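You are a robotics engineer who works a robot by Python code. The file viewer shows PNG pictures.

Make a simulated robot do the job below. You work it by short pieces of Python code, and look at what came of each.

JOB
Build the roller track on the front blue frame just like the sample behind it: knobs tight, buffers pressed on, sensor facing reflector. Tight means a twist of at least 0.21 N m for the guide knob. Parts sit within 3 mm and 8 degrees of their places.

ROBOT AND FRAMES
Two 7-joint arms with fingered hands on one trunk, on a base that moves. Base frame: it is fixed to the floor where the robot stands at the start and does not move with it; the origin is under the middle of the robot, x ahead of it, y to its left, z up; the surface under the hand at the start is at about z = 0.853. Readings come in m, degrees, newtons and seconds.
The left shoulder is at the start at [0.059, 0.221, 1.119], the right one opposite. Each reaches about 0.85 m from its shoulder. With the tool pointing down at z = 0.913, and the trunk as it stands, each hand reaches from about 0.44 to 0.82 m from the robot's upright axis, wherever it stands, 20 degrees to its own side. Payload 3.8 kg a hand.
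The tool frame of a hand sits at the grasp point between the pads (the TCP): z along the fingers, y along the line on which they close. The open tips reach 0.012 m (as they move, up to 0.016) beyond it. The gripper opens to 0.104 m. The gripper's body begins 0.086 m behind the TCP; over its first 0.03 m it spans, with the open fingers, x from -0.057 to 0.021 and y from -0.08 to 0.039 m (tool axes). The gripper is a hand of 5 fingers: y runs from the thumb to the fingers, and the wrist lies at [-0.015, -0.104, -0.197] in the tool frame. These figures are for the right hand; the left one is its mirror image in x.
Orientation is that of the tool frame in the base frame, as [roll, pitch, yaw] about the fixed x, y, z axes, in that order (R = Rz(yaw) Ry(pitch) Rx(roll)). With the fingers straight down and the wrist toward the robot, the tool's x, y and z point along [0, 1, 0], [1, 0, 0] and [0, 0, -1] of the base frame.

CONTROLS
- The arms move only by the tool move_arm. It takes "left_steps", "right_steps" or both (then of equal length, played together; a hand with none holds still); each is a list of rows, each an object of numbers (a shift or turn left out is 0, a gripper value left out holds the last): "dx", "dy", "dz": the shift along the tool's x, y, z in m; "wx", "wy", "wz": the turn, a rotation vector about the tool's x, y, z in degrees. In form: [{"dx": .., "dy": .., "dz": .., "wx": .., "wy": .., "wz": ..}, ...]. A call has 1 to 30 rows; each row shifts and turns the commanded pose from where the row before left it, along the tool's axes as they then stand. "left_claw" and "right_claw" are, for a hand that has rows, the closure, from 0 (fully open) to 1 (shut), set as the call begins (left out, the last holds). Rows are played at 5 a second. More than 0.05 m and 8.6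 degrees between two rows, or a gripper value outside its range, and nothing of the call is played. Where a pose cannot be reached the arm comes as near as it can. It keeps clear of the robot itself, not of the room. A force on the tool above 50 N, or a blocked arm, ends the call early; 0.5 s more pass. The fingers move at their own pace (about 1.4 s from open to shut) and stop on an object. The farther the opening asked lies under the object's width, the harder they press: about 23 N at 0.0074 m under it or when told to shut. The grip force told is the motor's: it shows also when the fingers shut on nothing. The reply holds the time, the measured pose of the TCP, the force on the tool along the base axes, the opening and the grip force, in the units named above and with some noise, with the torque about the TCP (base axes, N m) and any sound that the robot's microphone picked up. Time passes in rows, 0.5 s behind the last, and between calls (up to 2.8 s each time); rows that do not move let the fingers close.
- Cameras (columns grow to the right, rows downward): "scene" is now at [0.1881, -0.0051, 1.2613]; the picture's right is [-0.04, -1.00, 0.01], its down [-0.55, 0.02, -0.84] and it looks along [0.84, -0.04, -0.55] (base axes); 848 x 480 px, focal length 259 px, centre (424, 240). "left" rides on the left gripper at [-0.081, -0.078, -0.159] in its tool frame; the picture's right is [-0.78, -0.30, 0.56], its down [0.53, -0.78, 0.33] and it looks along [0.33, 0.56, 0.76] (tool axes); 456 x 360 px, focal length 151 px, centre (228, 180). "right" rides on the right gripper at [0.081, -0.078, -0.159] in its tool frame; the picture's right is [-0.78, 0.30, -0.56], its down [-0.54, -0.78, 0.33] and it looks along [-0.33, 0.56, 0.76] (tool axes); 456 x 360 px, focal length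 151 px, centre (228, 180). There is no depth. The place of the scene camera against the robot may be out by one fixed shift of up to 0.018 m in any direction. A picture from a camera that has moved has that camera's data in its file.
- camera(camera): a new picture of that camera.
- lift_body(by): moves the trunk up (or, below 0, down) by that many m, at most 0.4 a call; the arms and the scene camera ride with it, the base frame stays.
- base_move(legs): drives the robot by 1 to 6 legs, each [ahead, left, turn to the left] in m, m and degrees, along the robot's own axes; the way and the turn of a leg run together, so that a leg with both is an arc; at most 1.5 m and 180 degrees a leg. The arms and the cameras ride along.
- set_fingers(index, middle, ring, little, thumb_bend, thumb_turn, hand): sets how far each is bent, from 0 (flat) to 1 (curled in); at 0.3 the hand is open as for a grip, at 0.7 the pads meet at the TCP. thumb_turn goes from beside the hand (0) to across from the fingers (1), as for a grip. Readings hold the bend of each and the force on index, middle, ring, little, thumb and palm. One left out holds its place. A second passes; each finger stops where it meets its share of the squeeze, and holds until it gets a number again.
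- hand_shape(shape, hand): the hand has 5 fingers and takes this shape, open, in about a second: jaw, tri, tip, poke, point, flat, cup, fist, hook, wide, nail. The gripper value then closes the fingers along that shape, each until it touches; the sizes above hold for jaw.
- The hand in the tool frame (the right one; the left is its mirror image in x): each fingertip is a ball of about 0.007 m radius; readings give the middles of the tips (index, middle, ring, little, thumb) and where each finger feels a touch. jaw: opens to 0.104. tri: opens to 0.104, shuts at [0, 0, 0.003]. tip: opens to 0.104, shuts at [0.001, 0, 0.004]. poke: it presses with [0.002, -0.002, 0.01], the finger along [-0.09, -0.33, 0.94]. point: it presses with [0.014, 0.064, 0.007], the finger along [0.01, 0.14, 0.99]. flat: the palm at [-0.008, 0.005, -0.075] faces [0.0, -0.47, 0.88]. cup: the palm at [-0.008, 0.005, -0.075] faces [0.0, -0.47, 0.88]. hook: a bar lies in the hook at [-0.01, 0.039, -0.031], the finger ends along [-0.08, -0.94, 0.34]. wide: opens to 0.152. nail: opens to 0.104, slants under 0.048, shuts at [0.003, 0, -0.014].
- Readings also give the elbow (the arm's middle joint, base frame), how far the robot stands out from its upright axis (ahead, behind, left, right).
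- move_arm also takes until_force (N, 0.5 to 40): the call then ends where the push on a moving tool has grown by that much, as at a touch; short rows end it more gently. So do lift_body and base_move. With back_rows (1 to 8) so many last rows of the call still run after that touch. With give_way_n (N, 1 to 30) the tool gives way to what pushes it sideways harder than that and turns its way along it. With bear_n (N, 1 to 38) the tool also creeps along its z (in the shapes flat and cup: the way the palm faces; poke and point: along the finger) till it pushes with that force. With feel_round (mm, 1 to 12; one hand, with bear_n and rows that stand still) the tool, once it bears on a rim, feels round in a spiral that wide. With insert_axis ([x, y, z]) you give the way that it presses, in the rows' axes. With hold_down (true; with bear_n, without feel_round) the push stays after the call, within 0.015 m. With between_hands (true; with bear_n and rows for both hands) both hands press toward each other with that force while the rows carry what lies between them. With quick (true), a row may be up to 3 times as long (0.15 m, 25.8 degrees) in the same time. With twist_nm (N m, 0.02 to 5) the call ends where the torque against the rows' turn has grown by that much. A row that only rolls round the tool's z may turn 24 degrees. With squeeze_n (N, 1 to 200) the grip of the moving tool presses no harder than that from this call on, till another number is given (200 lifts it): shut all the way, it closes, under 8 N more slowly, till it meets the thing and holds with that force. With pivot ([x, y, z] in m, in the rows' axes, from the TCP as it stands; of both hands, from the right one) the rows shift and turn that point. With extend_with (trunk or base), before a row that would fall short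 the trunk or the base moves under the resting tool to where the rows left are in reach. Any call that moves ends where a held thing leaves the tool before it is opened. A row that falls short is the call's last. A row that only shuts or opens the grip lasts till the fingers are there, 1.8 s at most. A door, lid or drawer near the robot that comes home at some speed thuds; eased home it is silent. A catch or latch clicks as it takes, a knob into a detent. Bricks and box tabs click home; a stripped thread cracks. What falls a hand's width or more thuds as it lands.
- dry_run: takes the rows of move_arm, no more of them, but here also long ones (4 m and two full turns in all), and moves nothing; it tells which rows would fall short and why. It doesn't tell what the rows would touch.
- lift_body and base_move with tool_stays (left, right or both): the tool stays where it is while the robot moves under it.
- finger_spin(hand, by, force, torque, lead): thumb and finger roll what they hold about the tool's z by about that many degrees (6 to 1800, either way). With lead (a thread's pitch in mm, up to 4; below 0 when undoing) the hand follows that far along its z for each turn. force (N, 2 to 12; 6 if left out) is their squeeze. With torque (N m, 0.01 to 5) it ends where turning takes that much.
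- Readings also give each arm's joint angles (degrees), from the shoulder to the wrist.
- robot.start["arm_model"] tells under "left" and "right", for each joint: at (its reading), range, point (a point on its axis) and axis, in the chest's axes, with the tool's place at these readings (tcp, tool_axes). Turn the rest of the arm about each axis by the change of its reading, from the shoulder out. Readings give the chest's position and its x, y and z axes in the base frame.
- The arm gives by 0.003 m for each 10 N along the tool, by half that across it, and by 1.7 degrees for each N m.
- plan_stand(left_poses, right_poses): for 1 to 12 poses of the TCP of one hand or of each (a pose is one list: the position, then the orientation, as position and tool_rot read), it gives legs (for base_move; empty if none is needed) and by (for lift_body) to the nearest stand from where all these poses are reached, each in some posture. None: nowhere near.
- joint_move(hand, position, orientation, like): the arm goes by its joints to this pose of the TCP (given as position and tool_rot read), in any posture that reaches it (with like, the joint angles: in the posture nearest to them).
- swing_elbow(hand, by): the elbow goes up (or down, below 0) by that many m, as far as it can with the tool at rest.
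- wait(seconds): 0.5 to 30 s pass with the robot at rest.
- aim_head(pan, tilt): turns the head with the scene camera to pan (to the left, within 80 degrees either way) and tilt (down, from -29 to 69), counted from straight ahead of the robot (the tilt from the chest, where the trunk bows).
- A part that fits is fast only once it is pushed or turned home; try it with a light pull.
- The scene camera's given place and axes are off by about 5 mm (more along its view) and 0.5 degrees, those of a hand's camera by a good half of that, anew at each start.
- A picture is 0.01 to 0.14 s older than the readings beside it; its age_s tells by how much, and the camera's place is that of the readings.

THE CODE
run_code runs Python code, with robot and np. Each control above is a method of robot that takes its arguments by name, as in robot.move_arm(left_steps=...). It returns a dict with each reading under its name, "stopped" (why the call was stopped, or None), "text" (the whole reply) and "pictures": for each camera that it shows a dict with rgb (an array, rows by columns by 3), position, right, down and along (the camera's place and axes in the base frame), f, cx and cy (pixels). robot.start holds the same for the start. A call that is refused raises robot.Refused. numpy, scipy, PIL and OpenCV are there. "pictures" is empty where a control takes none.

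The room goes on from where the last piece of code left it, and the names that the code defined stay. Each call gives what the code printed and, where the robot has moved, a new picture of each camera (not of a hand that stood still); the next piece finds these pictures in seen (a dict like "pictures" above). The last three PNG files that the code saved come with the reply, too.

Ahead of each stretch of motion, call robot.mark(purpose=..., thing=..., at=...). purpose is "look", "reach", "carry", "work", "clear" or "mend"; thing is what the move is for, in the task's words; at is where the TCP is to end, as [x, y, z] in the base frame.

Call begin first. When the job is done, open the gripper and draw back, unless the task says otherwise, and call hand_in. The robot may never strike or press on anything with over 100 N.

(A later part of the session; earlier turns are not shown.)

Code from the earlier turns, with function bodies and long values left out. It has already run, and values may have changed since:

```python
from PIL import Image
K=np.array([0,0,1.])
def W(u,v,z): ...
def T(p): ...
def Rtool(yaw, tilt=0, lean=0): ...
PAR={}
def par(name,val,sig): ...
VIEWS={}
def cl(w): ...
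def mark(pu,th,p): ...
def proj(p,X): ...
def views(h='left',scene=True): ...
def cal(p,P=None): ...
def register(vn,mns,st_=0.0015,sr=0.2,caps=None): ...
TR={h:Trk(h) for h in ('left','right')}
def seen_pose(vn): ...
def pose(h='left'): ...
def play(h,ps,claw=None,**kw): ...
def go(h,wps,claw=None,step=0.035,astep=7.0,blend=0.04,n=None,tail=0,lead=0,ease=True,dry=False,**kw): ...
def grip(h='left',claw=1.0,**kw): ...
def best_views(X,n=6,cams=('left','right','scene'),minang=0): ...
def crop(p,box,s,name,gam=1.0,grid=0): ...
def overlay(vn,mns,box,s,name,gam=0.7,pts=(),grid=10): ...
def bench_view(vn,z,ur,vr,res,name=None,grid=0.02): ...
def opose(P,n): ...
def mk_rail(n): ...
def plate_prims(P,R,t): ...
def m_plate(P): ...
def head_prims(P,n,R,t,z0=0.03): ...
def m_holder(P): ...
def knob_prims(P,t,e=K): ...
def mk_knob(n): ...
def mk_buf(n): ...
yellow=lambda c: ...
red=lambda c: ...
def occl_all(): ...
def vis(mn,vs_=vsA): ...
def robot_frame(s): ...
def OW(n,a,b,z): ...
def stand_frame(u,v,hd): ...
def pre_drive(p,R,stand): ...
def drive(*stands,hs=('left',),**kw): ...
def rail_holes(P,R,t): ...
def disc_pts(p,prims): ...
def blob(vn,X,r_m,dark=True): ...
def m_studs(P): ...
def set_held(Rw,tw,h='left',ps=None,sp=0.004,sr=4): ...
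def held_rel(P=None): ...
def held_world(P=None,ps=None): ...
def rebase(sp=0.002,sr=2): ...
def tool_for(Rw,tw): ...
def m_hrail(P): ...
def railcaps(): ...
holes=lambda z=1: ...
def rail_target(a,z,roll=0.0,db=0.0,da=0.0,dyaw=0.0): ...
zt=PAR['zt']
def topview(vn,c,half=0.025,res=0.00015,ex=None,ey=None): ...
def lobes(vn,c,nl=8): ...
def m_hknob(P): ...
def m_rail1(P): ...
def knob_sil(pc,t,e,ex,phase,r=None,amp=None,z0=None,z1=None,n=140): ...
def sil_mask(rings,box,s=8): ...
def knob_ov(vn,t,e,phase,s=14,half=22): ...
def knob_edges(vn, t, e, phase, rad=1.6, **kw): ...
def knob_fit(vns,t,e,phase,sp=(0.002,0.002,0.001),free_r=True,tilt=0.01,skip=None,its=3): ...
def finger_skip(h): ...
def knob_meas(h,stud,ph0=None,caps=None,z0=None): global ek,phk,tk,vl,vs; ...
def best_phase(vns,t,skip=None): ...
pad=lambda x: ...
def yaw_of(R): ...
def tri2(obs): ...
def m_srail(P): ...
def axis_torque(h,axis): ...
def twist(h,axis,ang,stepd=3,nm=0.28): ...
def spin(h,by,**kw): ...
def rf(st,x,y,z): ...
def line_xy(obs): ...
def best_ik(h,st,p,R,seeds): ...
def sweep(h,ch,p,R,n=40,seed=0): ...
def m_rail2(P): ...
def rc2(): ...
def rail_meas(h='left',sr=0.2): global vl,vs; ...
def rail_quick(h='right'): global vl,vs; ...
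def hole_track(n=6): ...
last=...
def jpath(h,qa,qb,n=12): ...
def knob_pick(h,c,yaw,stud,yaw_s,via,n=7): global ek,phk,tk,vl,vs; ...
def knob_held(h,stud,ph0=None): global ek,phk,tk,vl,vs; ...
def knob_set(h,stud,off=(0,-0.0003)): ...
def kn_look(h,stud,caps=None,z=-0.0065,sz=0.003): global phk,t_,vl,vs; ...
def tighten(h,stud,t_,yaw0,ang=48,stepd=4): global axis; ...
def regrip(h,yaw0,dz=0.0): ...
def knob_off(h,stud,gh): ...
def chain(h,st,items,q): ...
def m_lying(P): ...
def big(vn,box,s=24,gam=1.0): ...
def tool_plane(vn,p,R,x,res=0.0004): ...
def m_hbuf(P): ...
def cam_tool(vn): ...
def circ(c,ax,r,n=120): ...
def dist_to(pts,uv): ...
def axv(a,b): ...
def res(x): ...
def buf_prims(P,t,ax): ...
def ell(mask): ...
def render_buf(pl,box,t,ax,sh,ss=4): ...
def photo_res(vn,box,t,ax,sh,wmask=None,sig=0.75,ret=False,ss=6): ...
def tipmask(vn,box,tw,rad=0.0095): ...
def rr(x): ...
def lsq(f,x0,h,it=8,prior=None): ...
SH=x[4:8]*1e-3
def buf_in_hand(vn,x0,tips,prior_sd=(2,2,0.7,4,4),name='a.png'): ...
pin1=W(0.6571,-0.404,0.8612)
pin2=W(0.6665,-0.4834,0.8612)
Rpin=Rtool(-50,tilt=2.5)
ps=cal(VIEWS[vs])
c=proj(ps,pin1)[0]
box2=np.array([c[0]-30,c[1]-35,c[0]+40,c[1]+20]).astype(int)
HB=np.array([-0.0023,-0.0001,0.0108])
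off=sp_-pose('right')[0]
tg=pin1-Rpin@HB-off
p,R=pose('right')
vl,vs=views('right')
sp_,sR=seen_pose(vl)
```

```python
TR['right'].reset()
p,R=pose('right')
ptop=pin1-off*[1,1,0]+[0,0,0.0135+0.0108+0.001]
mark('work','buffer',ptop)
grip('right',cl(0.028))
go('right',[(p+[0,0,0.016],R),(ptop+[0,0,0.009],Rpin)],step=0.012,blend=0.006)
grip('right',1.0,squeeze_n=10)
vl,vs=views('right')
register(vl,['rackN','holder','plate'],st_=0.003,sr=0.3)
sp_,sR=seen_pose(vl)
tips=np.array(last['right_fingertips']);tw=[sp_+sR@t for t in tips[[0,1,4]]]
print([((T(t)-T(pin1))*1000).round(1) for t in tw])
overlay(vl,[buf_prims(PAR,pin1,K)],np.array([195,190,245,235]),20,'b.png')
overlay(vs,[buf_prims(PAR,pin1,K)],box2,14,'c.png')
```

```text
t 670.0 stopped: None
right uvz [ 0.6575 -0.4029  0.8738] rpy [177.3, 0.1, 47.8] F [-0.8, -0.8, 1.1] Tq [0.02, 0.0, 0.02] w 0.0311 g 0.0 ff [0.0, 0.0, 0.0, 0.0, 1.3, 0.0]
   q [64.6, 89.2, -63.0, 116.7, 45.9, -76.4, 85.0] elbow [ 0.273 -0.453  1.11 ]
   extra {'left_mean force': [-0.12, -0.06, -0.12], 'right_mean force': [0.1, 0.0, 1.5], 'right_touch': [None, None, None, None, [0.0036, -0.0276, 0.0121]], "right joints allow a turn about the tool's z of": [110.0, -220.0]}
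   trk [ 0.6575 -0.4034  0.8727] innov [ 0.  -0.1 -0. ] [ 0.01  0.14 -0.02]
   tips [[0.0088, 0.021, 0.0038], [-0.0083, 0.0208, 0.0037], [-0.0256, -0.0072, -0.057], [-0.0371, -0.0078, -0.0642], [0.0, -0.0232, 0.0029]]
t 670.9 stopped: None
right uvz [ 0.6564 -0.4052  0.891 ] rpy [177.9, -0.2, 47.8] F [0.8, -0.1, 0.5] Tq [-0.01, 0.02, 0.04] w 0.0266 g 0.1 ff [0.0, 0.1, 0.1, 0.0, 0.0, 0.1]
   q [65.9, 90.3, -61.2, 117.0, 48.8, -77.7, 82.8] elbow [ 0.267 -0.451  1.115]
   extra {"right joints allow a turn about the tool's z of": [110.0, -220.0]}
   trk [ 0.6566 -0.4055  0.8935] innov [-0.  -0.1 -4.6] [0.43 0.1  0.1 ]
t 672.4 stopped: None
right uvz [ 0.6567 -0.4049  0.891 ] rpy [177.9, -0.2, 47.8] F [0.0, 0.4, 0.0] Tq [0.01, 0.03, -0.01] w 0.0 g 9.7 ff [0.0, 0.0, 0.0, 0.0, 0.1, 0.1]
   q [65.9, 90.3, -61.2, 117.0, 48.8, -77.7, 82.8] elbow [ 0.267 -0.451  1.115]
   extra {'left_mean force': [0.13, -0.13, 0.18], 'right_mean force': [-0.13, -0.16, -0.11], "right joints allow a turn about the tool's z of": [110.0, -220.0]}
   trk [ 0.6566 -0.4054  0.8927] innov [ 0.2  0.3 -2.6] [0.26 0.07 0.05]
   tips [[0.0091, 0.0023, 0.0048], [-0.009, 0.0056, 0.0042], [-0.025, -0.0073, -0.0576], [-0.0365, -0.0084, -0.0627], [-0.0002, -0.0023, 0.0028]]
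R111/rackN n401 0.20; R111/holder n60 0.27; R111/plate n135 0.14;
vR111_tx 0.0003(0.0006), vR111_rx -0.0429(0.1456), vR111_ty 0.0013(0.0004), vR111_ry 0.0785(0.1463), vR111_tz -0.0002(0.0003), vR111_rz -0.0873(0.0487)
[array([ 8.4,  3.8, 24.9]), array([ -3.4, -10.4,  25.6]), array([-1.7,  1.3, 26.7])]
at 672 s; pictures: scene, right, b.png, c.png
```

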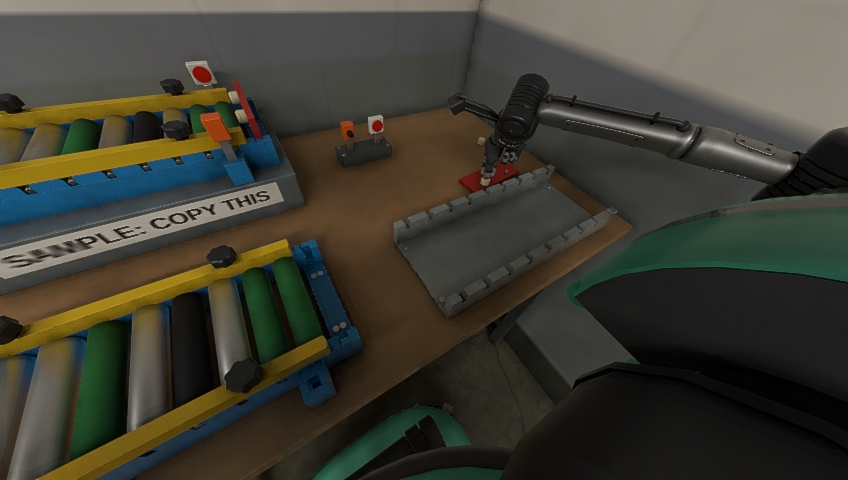

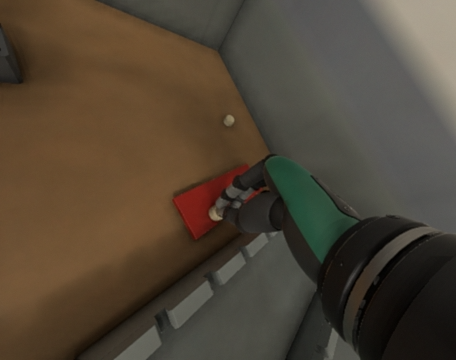

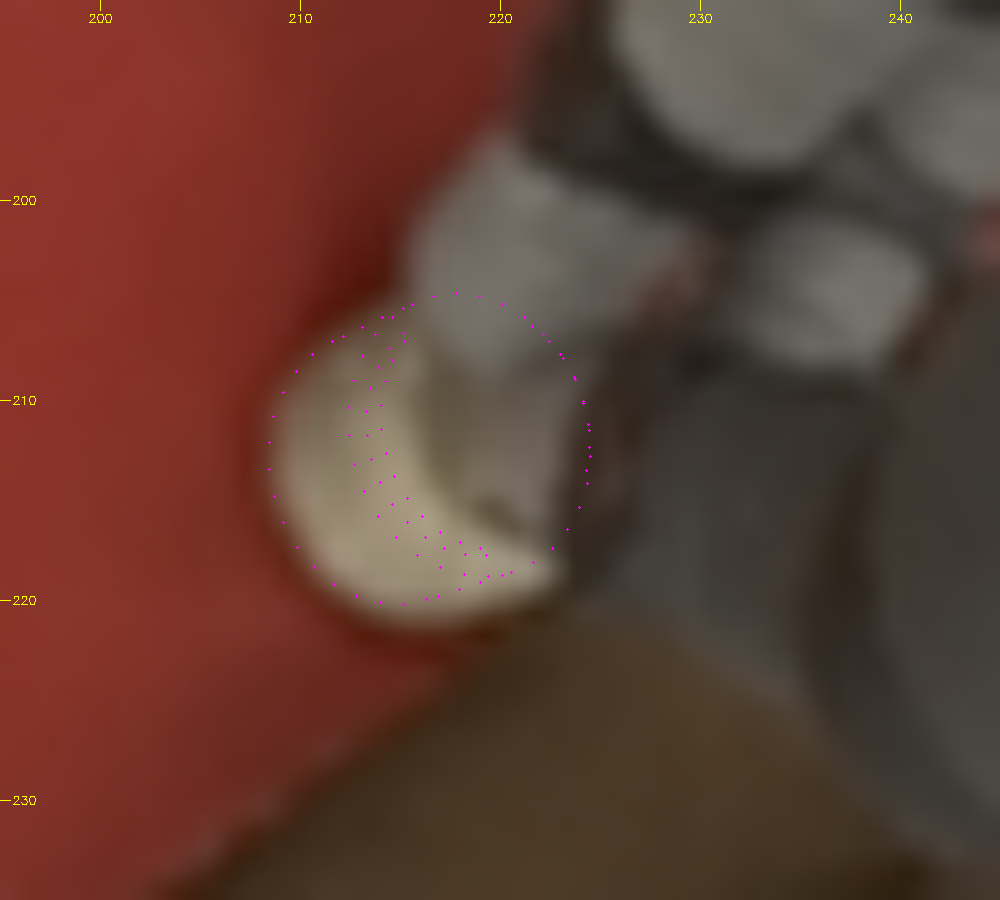

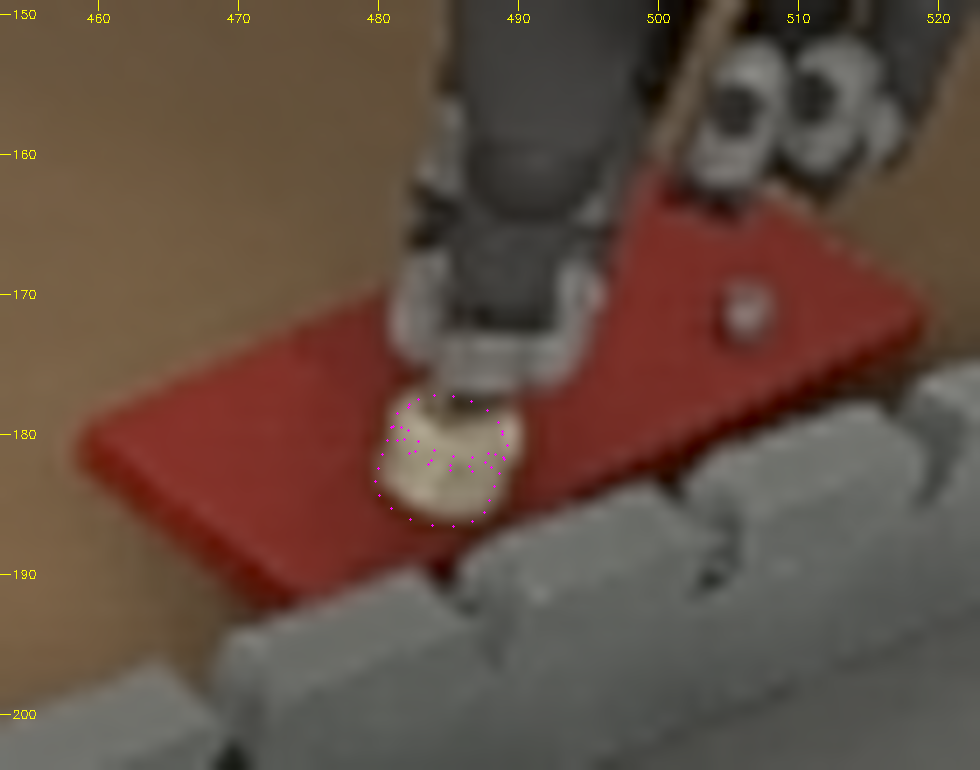

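```python
TR['right'].reset()
p,R=pose('right')
mark('work','buffer',p-[0,0,0.006])
r=go('right',[(p-[0,0,0.026],R)],step=0.002,until_force=25,ease=False)
print('\n'.join(l for l in last['text'].split('\n') if not l.startswith('left')))
vl,vs=views('right')
overlay(vs,[buf_prims(PAR,pin1,K)],box2,14,'c.png')
overlay(vl,[],np.array([195,190,245,235]),20,'b.png')
```

```text
t 675.4 stopped: stopped in row 13 (right hand): the force on the tool changed by as much as was asked; the commanded pose now lies on the row's line, as far along as the tool got
right uvz [ 0.6593 -0.4055  0.8853] rpy [177.5, -0.4, 47.5] F [-0.2, -0.9, 4.5] Tq [0.04, -0.03, -0.01] w 0.0 g 10.2 ff [0.1, 0.1, 0.0, 0.0, 0.1, 0.0]
   q [64.8, 89.8, -61.2, 116.6, 47.6, -77.0, 83.9] elbow [ 0.27  -0.449  1.114]
   extra {"right joints allow a turn about the tool's z of": [110.0, -220.0], 'heard': 'snap', 'stopped in row 13 (right hand)': "the force on the tool changed by as much as was asked; the commanded pose now lies on the row's line, as far along as the tool got"}
   trk [ 0.6574 -0.4052  0.8851] innov [ 2.1 -0.2 -0.3] [-0.18 -0.39 -0.33]
clock: 675.4
right_position: [0.7077, -0.3135, 0.8853]
right_tool_rot: [177.5, -0.4, 47.5]
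right_force: [-0.2, -0.9, 4.5]
right_ft_torque: [0.04, -0.03, -0.01]
right_grip_width: 0.0
right_grasp_force: 10.2
right_shape: tri
right_bend: [0.71, 0.71, 1.0, 1.0, 0.7, 1.0]
right_finger forces: [0.1, 0.1, 0.0, 0.0, 0.1, 0.0]
right_fingertips: [[0.0091, 0.0023, 0.0048], [-0.0072, 0.005, 0.0037], [-0.0252, -0.0039, -0.0651], [-0.0375, -0.0058, -0.0697], [-0.0005, -0.0013, 0.0024]]
right_joint angles: [64.8, 89.8, -61.2, 116.6, 47.6, -77.0, 83.9]
right_elbow: [0.3275, -0.4086, 1.1143]
right joints allow a turn about the tool's z of: [110.0, -220.0]
trunk travel left (down, up): [-0.197, 0.259]
robot x, y, heading: [0.1724, 0.0848, 7.6]
stands out: [0.518, 0.388, 0.643, 0.576]
chest position: [0.1907, 0.0898, 1.1228]
chest axes: [[0.9757, 0.1314, -0.1753], [-0.1336, 0.991, -0.0007], [0.1737, 0.0241, 0.9845]]
head pan, tilt: [-32.0, 42.0]
heard: snap
stopped in row 13 (right hand): the force on the tool changed by as much as was asked; the commanded pose now lies on the row's line, as far along as the tool got
at 675 s; pictures: scene, right, c.png, b.png
```

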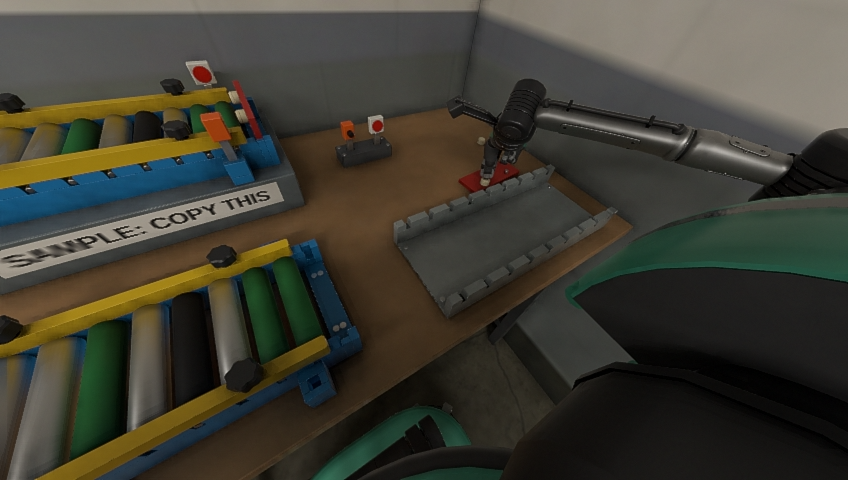

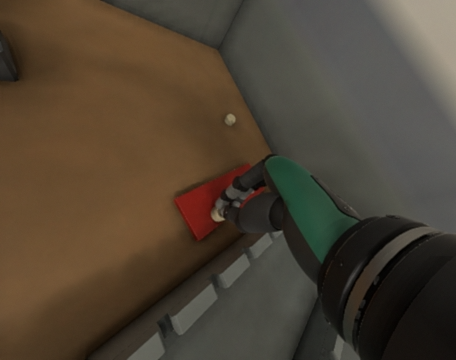

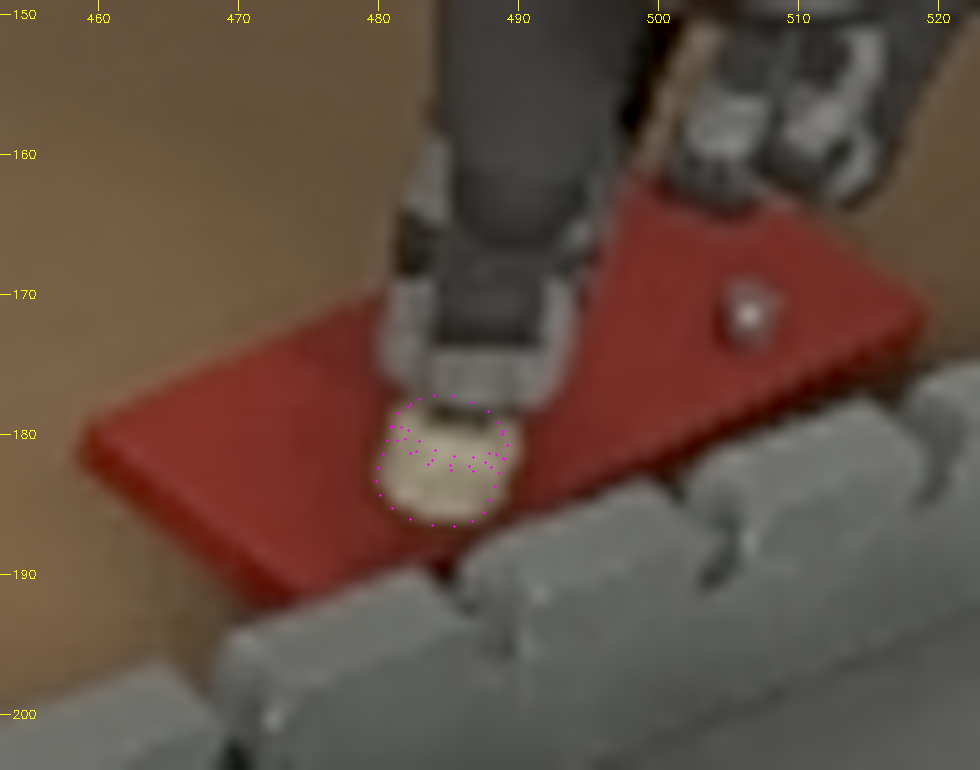

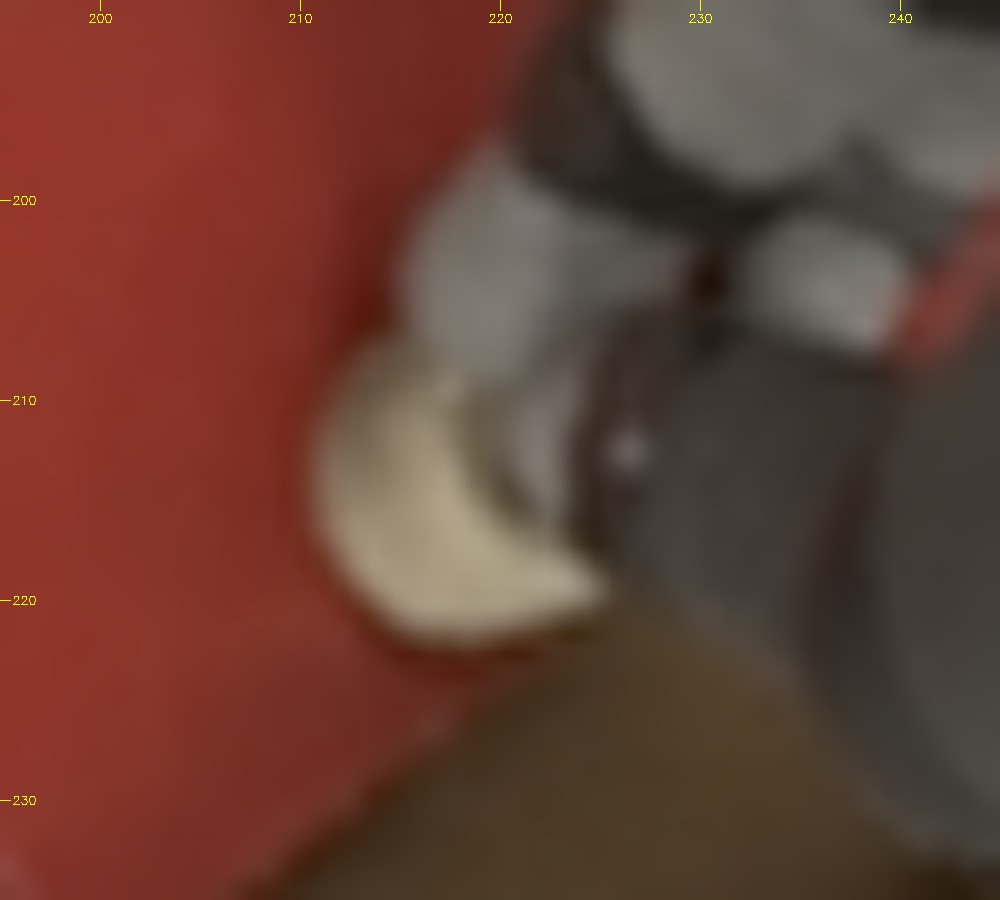

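```python
TR['right'].reset()
def pull_test(pinp,offv,Rq,tag):
    p,R=pose('right')
    g=pinp-offv*[1,1,0]+[0,0,0.0135]-Rq[:,1]*0.0008
    mark('work','buffer',g)
    go('right',[(p+[0,0,0.003],R)]*1,claw=cl(0.03),n=2,tail=2)
    go('right',[(g,Rq)],step=0.006,until_force=3)
    grip('right',1.0,squeeze_n=10)
    a,s0=views('right');z0=last['right_position'][2]
    p,R=pose('right')
    go('right',[(p+[0,0,0.006],R)],step=0.002,tail=3)
    print('pull: dz',round(last['right_position'][2]-z0,4),'mean F',last.get('right_mean force'),last['right_finger forces'])
    b,s1=views('right')
    c=proj(cal(VIEWS[s0]),W(PAR['p_u'],PAR['p_v'],zt))[0];bb=np.array([c[0]-36,c[1]-24,c[0]+36,c[1]+24]).astype(int)
    Image.fromarray(np.vstack([overlay(s0,['plate'],bb,11,None),overlay(s1,['plate'],bb,11,None)])).save('a.png')
    bb=np.array([170,150,270,250])
    Image.fromarray(np.hstack([overlay(a,[],bb,7,None),overlay(b,[],bb,7,None)])).save('b.png')
    return p,R
pg,Rg_=pull_test(pin1,off,Rpin,'1')
```

```text
t 676.6 stopped: None
right uvz [ 0.6575 -0.4055  0.8855] rpy [177.7, -0.4, 47.5] F [-0.1, -0.7, -0.3] Tq [-0.01, 0.0, -0.01] w 0.0303 g 0.0 ff [0.0, 0.0, 0.1, 0.0, 0.0, 0.0]
   q [64.9, 90.1, -61.1, 117.0, 47.8, -77.3, 83.9] elbow [ 0.268 -0.455  1.113]
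   extra {'left_mean force': [0.36, -0.19, -0.48], 'right_mean force': [-0.34, -0.01, 0.24], "right joints allow a turn about the tool's z of": [110.0, -220.0]}
   trk [ 0.6577 -0.4058  0.8862] innov [-1.9 -0.7 -2.8] [0.17 0.12 0.01]
t 677.5 stopped: None
right uvz [ 0.6567 -0.405   0.8738] rpy [177.4, 0.2, 47.5] F [0.1, -0.2, -0.8] Tq [-0.01, 0.0, -0.01] w 0.0306 g 0.2 ff [0.1, 0.0, 0.0, 0.0, 0.0, 0.1]
   q [63.8, 89.7, -61.9, 117.0, 46.3, -76.7, 85.0] elbow [ 0.271 -0.453  1.111]
   extra {"right joints allow a turn about the tool's z of": [110.0, -220.0]}
   trk [ 0.6561 -0.4047  0.8744] innov [ 0.2  0.1 -0.7] [-0.21  0.09 -0.2 ]
t 679.0 stopped: None
right uvz [ 0.6568 -0.4049  0.8739] rpy [177.4, 0.2, 47.5] F [-0.4, -0.5, 0.2] Tq [0.0, 0.03, 0.0] w 0.0143 g 10.0 ff [4.8, 4.8, 0.0, 0.0, 9.0, 0.1]
   q [63.8, 89.7, -61.9, 117.0, 46.3, -76.7, 85.0] elbow [ 0.271 -0.453  1.111]
   extra {'left_mean force': [0.28, -0.03, -0.12], 'right_mean force': [0.55, 0.01, 0.07], 'right_touch': [[0.0059, 0.0089, 0.0032], [-0.0072, 0.009, 0.0039], None, None, [0.0004, -0.0102, 0.0041]], "right joints allow a turn about the tool's z of": [110.0, -220.0]}
   trk [ 0.6562 -0.4047  0.8743] innov [ 0.3  0.1 -0.3] [-0.15  0.05 -0.12]
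   tips [[0.0093, 0.0124, 0.004], [-0.0087, 0.0139, 0.0038], [-0.0257, -0.0072, -0.0597], [-0.0355, -0.0071, -0.0661], [0.0004, -0.0149, 0.0027]]
t 681.0 stopped: None
right uvz [ 0.655  -0.405   0.8806] rpy [177.7, 0.3, 47.8] F [0.5, -0.3, -2.1] Tq [0.03, -0.03, -0.01] w 0.0116 g 4.7 ff [1.5, 4.9, 0.0, 0.0, 2.8, 0.1]
   q [64.1, 89.9, -61.3, 117.1, 47.1, -77.1, 84.0] elbow [ 0.269 -0.453  1.113]
   extra {'left_mean force': [0.14, 0.14, -0.29], 'right_mean force': [0.04, -0.43, -1.81], 'right_touch': [[0.0056, 0.0073, 0.0056], [-0.0056, 0.0089, 0.0099], None, None, [0.0004, -0.0087, 0.0058]], "right joints allow a turn about the tool's z of": [110.0, -220.0]}
   trk [ 0.656  -0.4048  0.8801] innov [-0.8 -0.3 -0.6] [0.05 0.31 0.22]
pull: dz 0.0067 mean F [0.04, -0.43, -1.81] [1.5, 4.9, 0.0, 0.0, 2.8, 0.1]
at 681 s; pictures: scene, right, a.png, b.png
```

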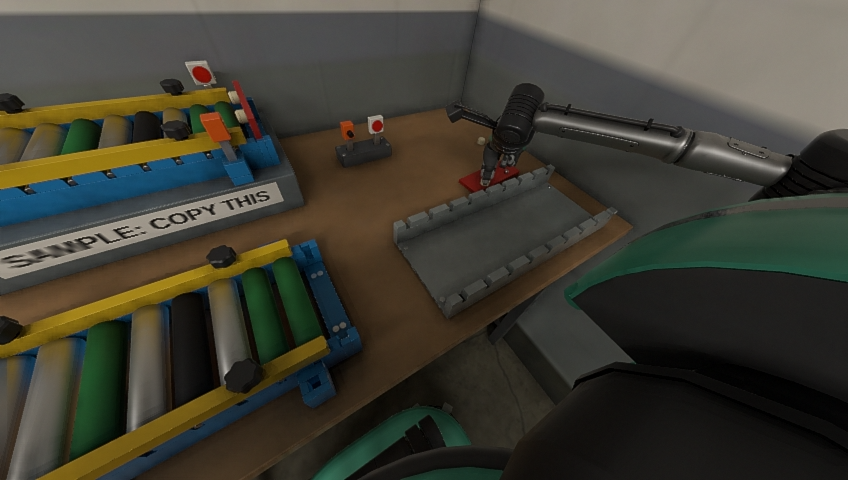

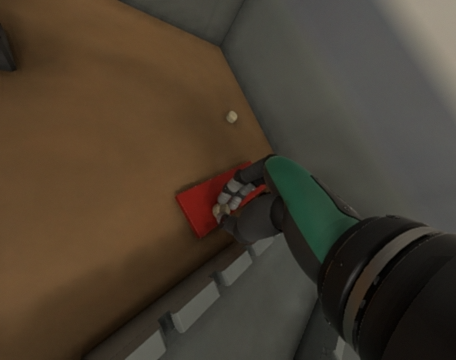

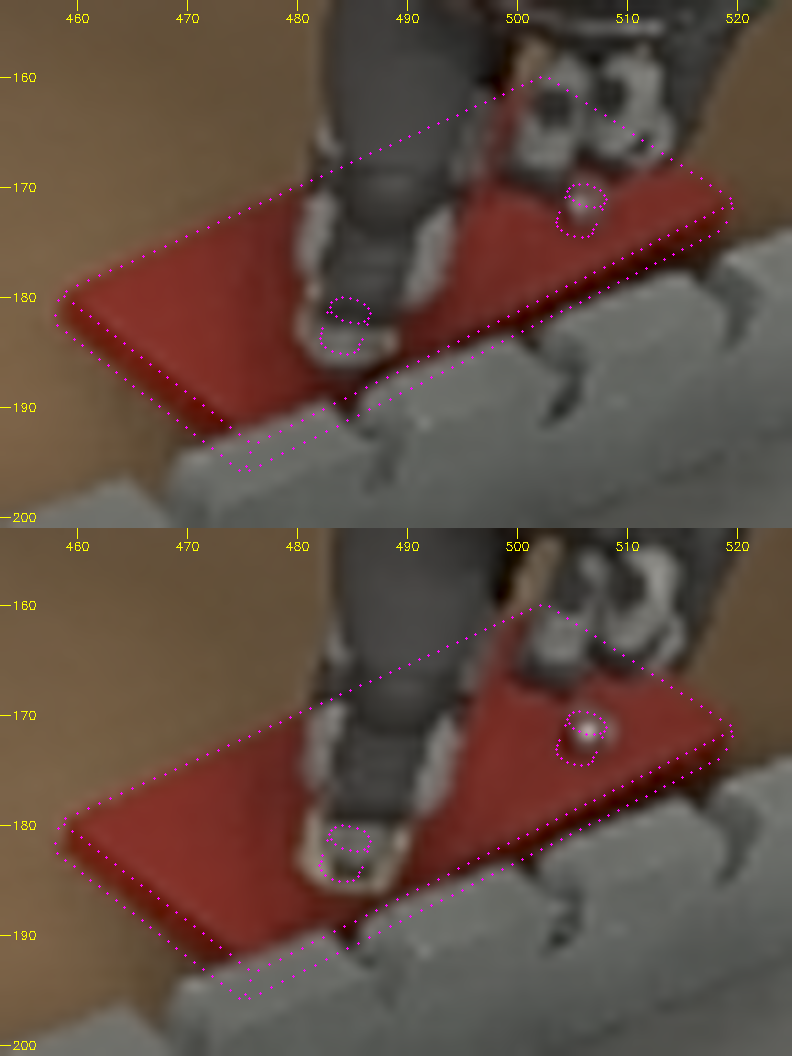

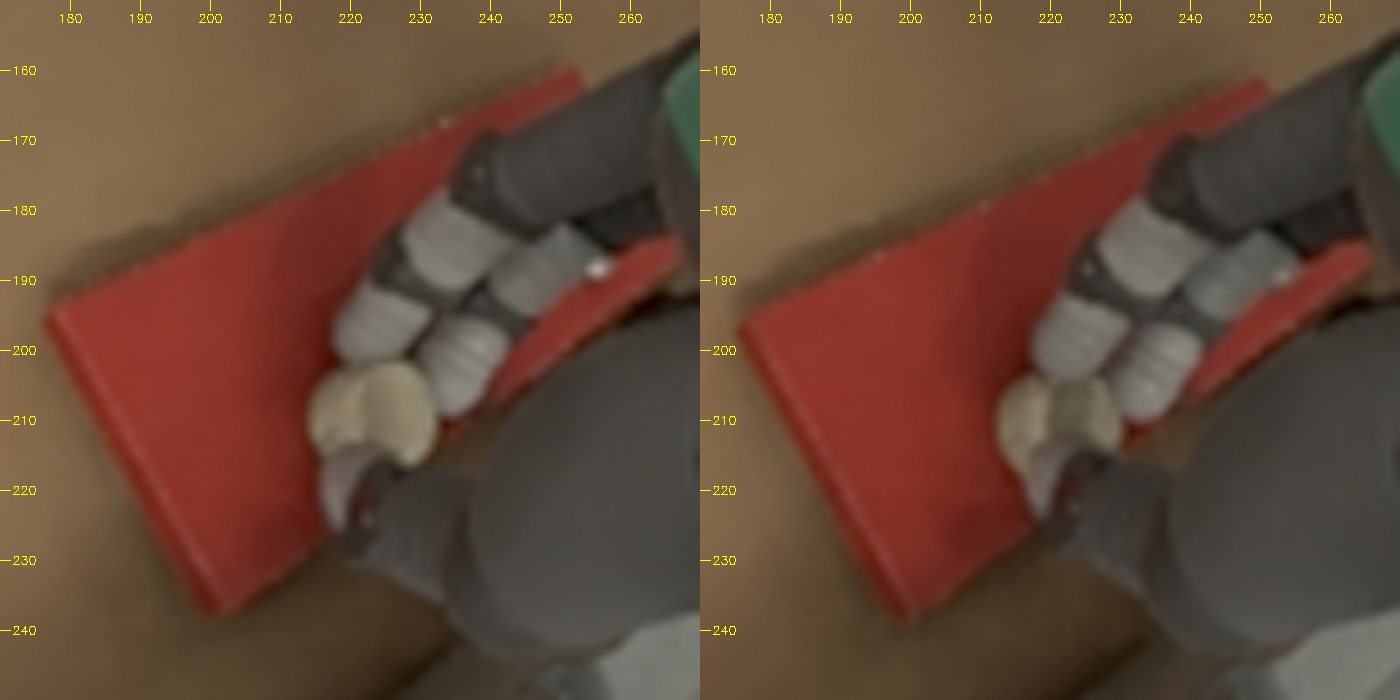

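```python
p,R=pose('right')
Rb2=Rtool(-20,tilt=2.5)
bp=W(PAR['b2_u'],PAR['b2_v'],zt)
mark('reach','buffer',bp+[0,0,0.0105])
grip('right',cl(0.032))
go('right',[(p+[0,0,0.04],R),(bp+[0,0,0.06]+(p-bp)*[0.2,0.2,0],Rtool(-26,tilt=2.5)),(bp+[0,0,0.042],Rb2)],blend=0.04)
vl,vs=views('right')
register(vl,['rackN','holder','plate'],st_=0.003,sr=0.3)
sp_,sR=seen_pose(vl);print(T(sp_),T(pose('right')[0]))
pl=cal(VIEWS[vl]);c=proj(pl,bp+[0,0,0.006])[0]
bxx=np.array([c[0]-12,c[1]-12,c[0]+12,c[1]+12]).round().astype(int)
def fit_standing(vn,bp,tips,name='a.png'):
    pl=cal(VIEWS[vn]);c=proj(pl,bp+[0,0,0.006])[0];bxx=np.array([c[0]-13,c[1]-13,c[0]+13,c[1]+13]).round().astype(int)
    sp_,sR=seen_pose(vn);tw=[sp_+sR@t for t in np.array(tips)[[0,1,4]]]
    X,Y=np.meshgrid(np.arange(bxx[0],bxx[2])+.5,np.arange(bxx[1],bxx[3])+.5);wm=tipmask(vn,bxx,tw,0.0085)&(np.hypot(X-c[0],Y-c[1])<11.3)
    x,sd,rms=lsq(lambda x:photo_res(vn,bxx,bp+np.r_[x,0]*1e-3,K,SH,wm),[0,0],0.3);print(x.round(2),sd.round(2),rms)
    b=bp+np.r_[x,0]*1e-3;i0,m0=photo_res(vn,bxx,b,K,SH,wm,ret=True)
    Image.fromarray(np.clip(np.hstack([i0,m0,128+3*(i0-m0)*wm[...,None]]),0,255).astype(np.uint8)).resize((78*16,26*16),Image.NEAREST).save(name)
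    return b
bp2=fit_standing(vl,bp,last['right_fingertips']);print(T(bp2))
```

```text
t 682.7 stopped: None
right uvz [ 0.6552 -0.4043  0.8814] rpy [177.6, 0.3, 47.9] F [0.1, 0.7, 0.1] Tq [0.02, 0.01, 0.01] w 0.0309 g 0.0 ff [0.0, 0.1, 0.0, 0.1, 0.0, 0.1]
   q [64.2, 89.9, -61.3, 117.1, 47.1, -77.1, 84.0] elbow [ 0.269 -0.453  1.113]
   extra {'left_mean force': [0.01, 0.21, -0.37], 'right_mean force': [0.04, -0.05, -0.37], "right joints allow a turn about the tool's z of": [110.0, -220.0]}
   trk [ 0.6559 -0.4047  0.8802] innov [-0.5  0.2  0.2] [-0.03  0.18  0.28]
   tips [[0.0087, 0.0231, 0.0046], [-0.008, 0.0229, 0.0046], [-0.0254, -0.0066, -0.0562], [-0.0357, -0.0078, -0.0618], [0.0, -0.0245, 0.0039]]
t 685.2 stopped: None
right uvz [ 0.8174 -0.5283  0.8965] rpy [177.7, -0.2, 78.0] F [0.3, 0.7, 0.0] Tq [-0.04, 0.01, -0.01] w 0.0309 g 0.1 ff [0.1, 0.0, 0.1, 0.0, 0.1, 0.1]
   q [75.8, 60.9, -51.8, 52.5, 66.0, -56.8, 7.6] elbow [ 0.394 -0.404  1.064]
   extra {"right joints allow a turn about the tool's z of": [70.0, -30.0]}
   trk [ 0.8177 -0.5288  0.8955] innov [ 0.2 -0.3  0.8] [0.26 0.12 0.3 ]
R115/plate n329 0.16;
vR115_tx 0.0001(0.0011), vR115_rx -0.1007(0.2651), vR115_ty 0.0011(0.0017), vR115_ry 0.1114(0.2704), vR115_tz -0.0022(0.0026), vR115_rz -0.3884(0.1189)
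[ 0.8173 -0.5294  0.8937] [ 0.8177 -0.5288  0.8955]
[-0.71 -1.93] [0.09 0.09] 4.417964187965351
[ 0.8166 -0.5306  0.8534]
at 685 s; pictures: scene, right, a.png
```

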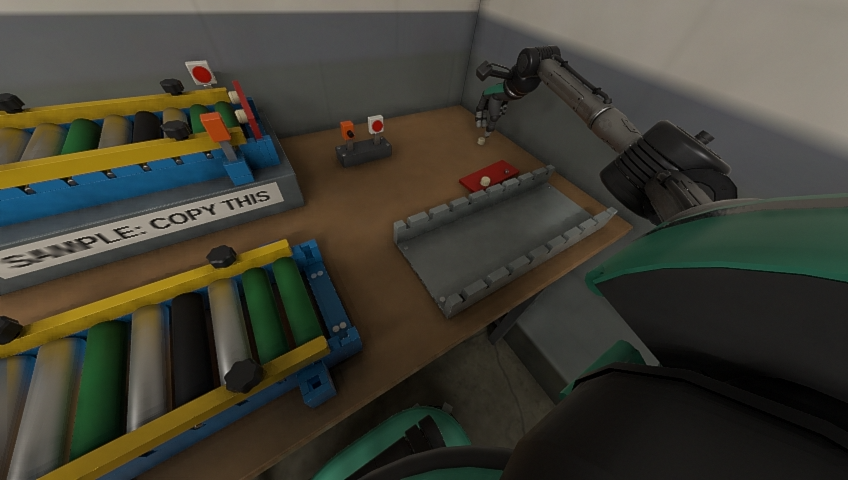

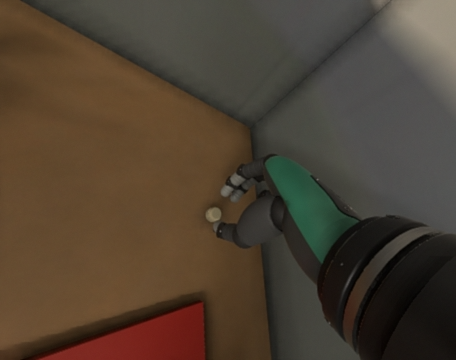

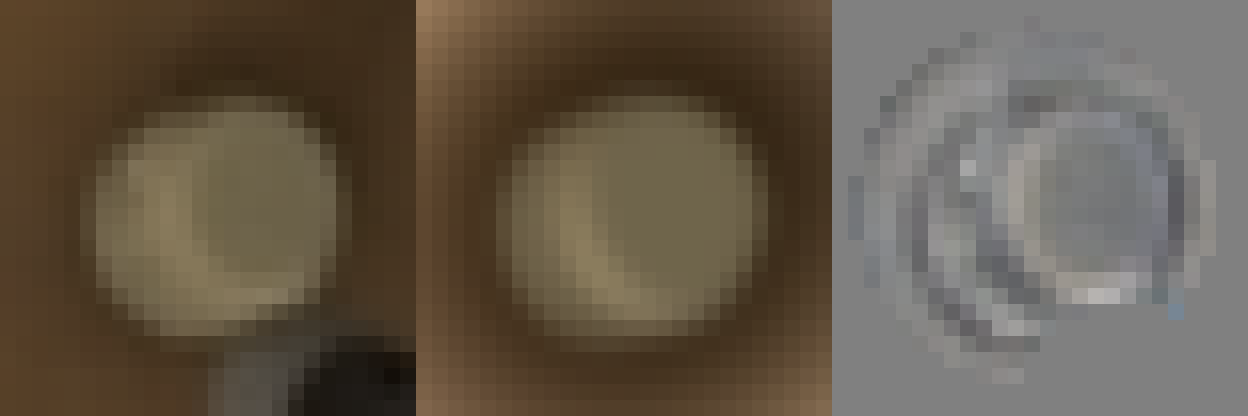

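```python
off=sp_-pose('right')[0]
tg=bp2+[0,0,0.0105]-Rb2[:,1]*0.0005+Rb2[:,0]*0.0005-off*[1,1,0]
mark('reach','buffer',tg)
go('right',[(tg+[0,0,0.014],Rb2)],step=0.012)
r=go('right',[(tg-[0,0,0.005],Rb2)],step=0.004,until_force=2.5,ease=False,tail=1)
print(last['right_fingertips'],last['right_grip_width'],T(np.array(last['right_position']))[2]-zt,last.get('right_touch'))
vl,vs=views('right')
for k in 'xyz': par('v%s_t%s'%(vl,k),0.0,0.002);par('v%s_r%s'%(vl,k),0.0,0.3)
sp_,sR=seen_pose(vl)
b_=fit_standing(vl,np.r_[bp2[:2]-off[:2],sp_[2]-0.0108],last['right_fingertips']);print('in tool',sR.T@(b_-sp_))
overlay(vl,[],np.array([195,182,255,238]),12,'b.png')
```

```text
t 686.0 stopped: None
right uvz [ 0.8167 -0.5303  0.8787] rpy [177.7, -0.1, 77.9] F [0.0, -0.7, -0.4] Tq [0.01, 0.0, -0.03] w 0.0309 g 0.0 ff [0.0, 0.0, 0.0, 0.0, 0.1, 0.0]
   q [74.7, 61.2, -54.3, 52.3, 67.5, -53.8, 8.1] elbow [ 0.392 -0.4    1.063]
   extra {"right joints allow a turn about the tool's z of": [70.0, -30.0]}
   trk [ 0.8168 -0.5296  0.8778] innov [ 0.3 -0.9  0.1] [0.16 0.15 0.2 ]
t 687.6 stopped: stopped in row 6 (right hand): the force on the tool changed by as much as was asked; the commanded pose now lies on the row's line, as far along as the tool got
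right uvz [ 0.8166 -0.5284  0.8636] rpy [177.7, -0.2, 78.0] F [-0.5, 0.3, 0.4] Tq [0.03, 0.05, -0.01] w 0.031 g 0.1 ff [0.0, 0.0, 0.0, 0.0, 0.9, 0.1]
   q [73.2, 60.7, -54.2, 51.6, 67.6, -52.2, 8.1] elbow [ 0.395 -0.401  1.059]
   extra {'right_touch': [None, None, None, None, [0.0035, -0.0285, 0.0122]], "right joints allow a turn about the tool's z of": [70.0, -30.0], 'stopped in row 6 (right hand)': "the force on the tool changed by as much as was asked; the commanded pose now lies on the row's line, as far along as the tool got"}
   trk [ 0.8167 -0.5293  0.8635] innov [-0.1  0.4  0.1] [0.25 0.11 0.29]
[[0.0087, 0.0231, 0.0046], [-0.008, 0.0229, 0.0046], [-0.0254, -0.0066, -0.0562], [-0.0357, -0.0078, -0.0618], [0.0, -0.0245, 0.0039]] 0.031 0.010225470370569423 [None, None, None, None, [0.0035, -0.0285, 0.0122]]
[ 1.28 -3.63] [0.14 0.14] 6.017258239254427
in tool [-0.0034  0.0021  0.0109]
at 688 s; pictures: scene, right, a.png, b.png
```

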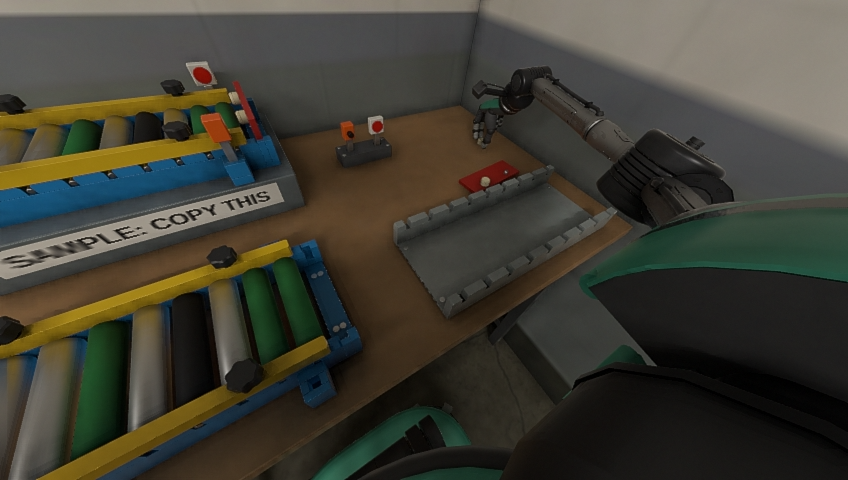

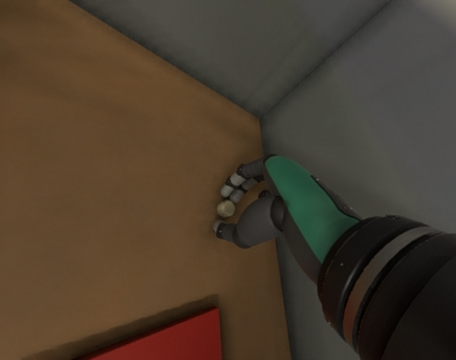

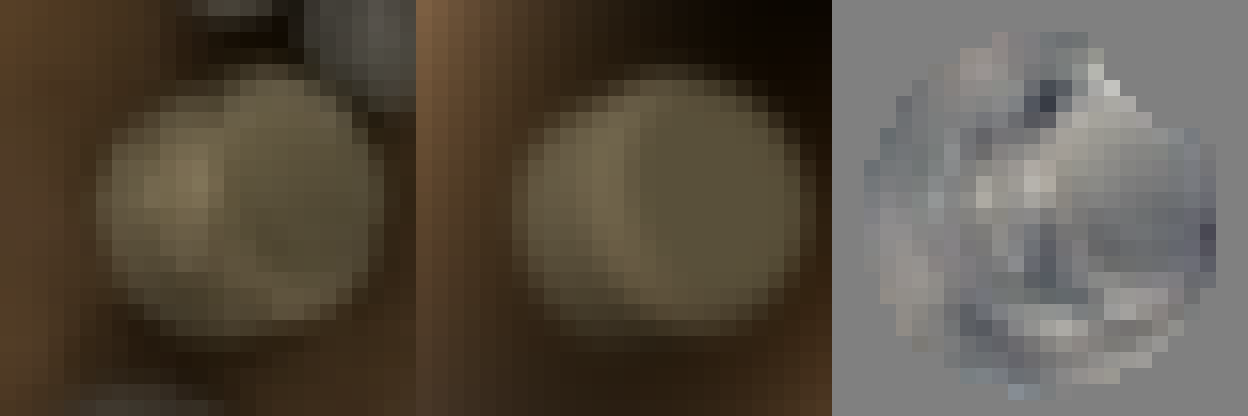

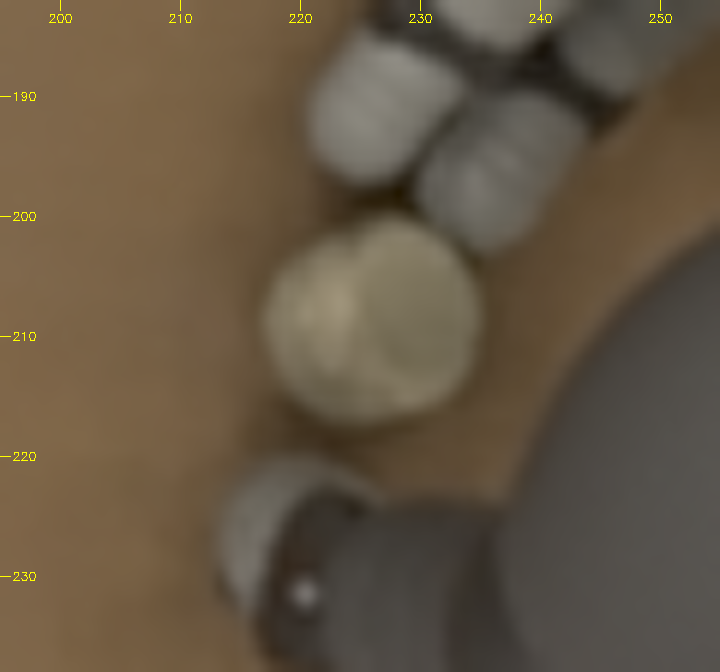

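```python
p,R=pose('right')
g=p+R@np.array([-0.003,0.0012,0]);g[2]=p[2]
play('right',[(g,R)]*3,cl(0.026))
grip('right',1.0,squeeze_n=10)
play('right',[pose('right')]*1)
print(last['right_fingertips'],last['right_grip_width'],last['right_finger forces'],last.get('right_touch'))
vl0,_=views('right')
a0=overlay(vl0,[],np.array([205,190,245,230]),16,None)
p,R=pose('right')
mark('carry','buffer',pin2+[0,0,0.011])
go('right',[(p+[0,0,0.02],R)],step=0.008,tail=1)
print(last['right_fingertips'],last['right_grip_width'],last['right_finger forces'],last.get('right_touch'))
vl,vs=views('right')
a1=overlay(vl,[],np.array([205,190,245,230]),16,None)
Image.fromarray(np.hstack([a0,a1])).save('a.png')
```

```text
t 689.0 stopped: stopped in row 3 (right hand): the held thing left the tool; the commanded pose is now the measured one
right uvz [ 0.8177 -0.5332  0.863 ] rpy [177.7, -0.1, 77.9] F [-0.8, 0.2, 0.4] Tq [0.0, -0.02, 0.0] w 0.0262 g 0.1 ff [0.0, 0.0, 0.0, 0.1, 0.0, 0.0]
   q [73.4, 60.5, -54.0, 50.7, 67.8, -52.1, 7.2] elbow [ 0.393 -0.403  1.06 ]
   extra {'left_mean force': [-0.19, 0.17, 0.12], 'right_mean force': [0.0, -0.2, 0.26], "right joints allow a turn about the tool's z of": [70.0, -30.0], 'stopped in row 3 (right hand)': 'the held thing left the tool; the commanded pose is now the measured one'}
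   trk [ 0.8171 -0.533   0.8629] innov [ 0.8 -0.6 -1. ] [0.13 0.12 0.14]
t 690.5 stopped: None
right uvz [ 0.8177 -0.5331  0.863 ] rpy [177.6, 0.0, 77.9] F [0.3, -0.1, 0.2] Tq [0.01, -0.02, -0.02] w 0.0155 g 7.8 ff [2.4, 3.9, 0.0, 0.1, 5.9, 0.0]
   q [73.4, 60.5, -54.0, 50.7, 67.8, -52.1, 7.2] elbow [ 0.393 -0.403  1.06 ]
   extra {'left_mean force': [0.01, 0.1, 0.0], 'right_mean force': [-0.07, -0.03, 0.22], 'right_touch': [[0.0057, 0.0111, 0.0038], [-0.0061, 0.0099, 0.0043], None, None, [0.0006, -0.0083, 0.0034]], "right joints allow a turn about the tool's z of": [70.0, -30.0]}
   trk [ 0.8173 -0.533   0.8628] innov [ 0.5  0.  -0.5] [-0.02  0.04  0.11]
   tips [[0.009, 0.0164, 0.0043], [-0.0087, 0.0152, 0.0034], [-0.0251, -0.0072, -0.0613], [-0.0362, -0.008, -0.0662], [0.0004, -0.0135, 0.0025]]
t 691.0 stopped: None
right uvz [ 0.8178 -0.533   0.8632] rpy [177.6, -0.1, 78.0] F [-0.5, -0.6, 0.8] Tq [-0.02, 0.01, 0.02] w 0.0137 g 7.8 ff [3.5, 4.1, 0.0, 0.0, 7.0, 0.1]
   q [73.4, 60.5, -54.0, 50.7, 67.8, -52.1, 7.2] elbow [ 0.393 -0.403  1.06 ]
   extra {'left_mean force': [0.48, 0.02, 0.01], 'right_mean force': [-0.16, 0.0, 0.02], 'right_touch': [[0.0052, 0.0107, 0.0041], [-0.0062, 0.0099, 0.0035], None, None, [-0.0002, -0.0081, 0.0022]], "right joints allow a turn about the tool's z of": [70.0, -30.0]}
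   trk [ 0.8173 -0.533   0.8627] innov [ 0.3  0.1 -0.1] [ 0.07 -0.    0.18]
[[0.0097, 0.0155, 0.0049], [-0.0087, 0.0152, 0.0034], [-0.0247, -0.0068, -0.0637], [-0.0356, -0.0055, -0.0686], [0.0004, -0.0135, 0.0025]] 0.0137 [3.5, 4.1, 0.0, 0.0, 7.0, 0.1] [[0.0052, 0.0107, 0.0041], [-0.0062, 0.0099, 0.0035], None, None, [-0.0002, -0.0081, 0.0022]]
t 692.7 stopped: None
right uvz [ 0.8166 -0.5316  0.883 ] rpy [177.6, 0.0, 77.9] F [0.4, 0.0, -0.3] Tq [0.04, 0.0, 0.02] w 0.0161 g 9.1 ff [3.7, 4.8, 0.1, 0.0, 8.0, 0.0]
   q [75.1, 61.0, -53.4, 51.6, 67.3, -54.6, 7.2] elbow [ 0.394 -0.404  1.064]
   extra {'right_touch': [[0.0048, 0.0116, 0.0028], [-0.0062, 0.0099, 0.0027], None, None, [0.0008, -0.0085, 0.0027]], "right joints allow a turn about the tool's z of": [70.0, -30.0]}
   trk [ 0.8172 -0.5328  0.8825] innov [-0.7  0.6 -0.8] [-0.03  0.03  0.06]
[[0.0072, 0.0155, 0.0023], [-0.009, 0.0139, 0.003], [-0.025, -0.0038, -0.0668], [-0.0375, -0.0054, -0.0705], [0.0004, -0.0135, 0.0025]] 0.0161 [3.7, 4.8, 0.1, 0.0, 8.0, 0.0] [[0.0048, 0.0116, 0.0028], [-0.0062, 0.0099, 0.0027], None, None, [0.0008, -0.0085, 0.0027]]
at 693 s; pictures: scene, right, a.png
```

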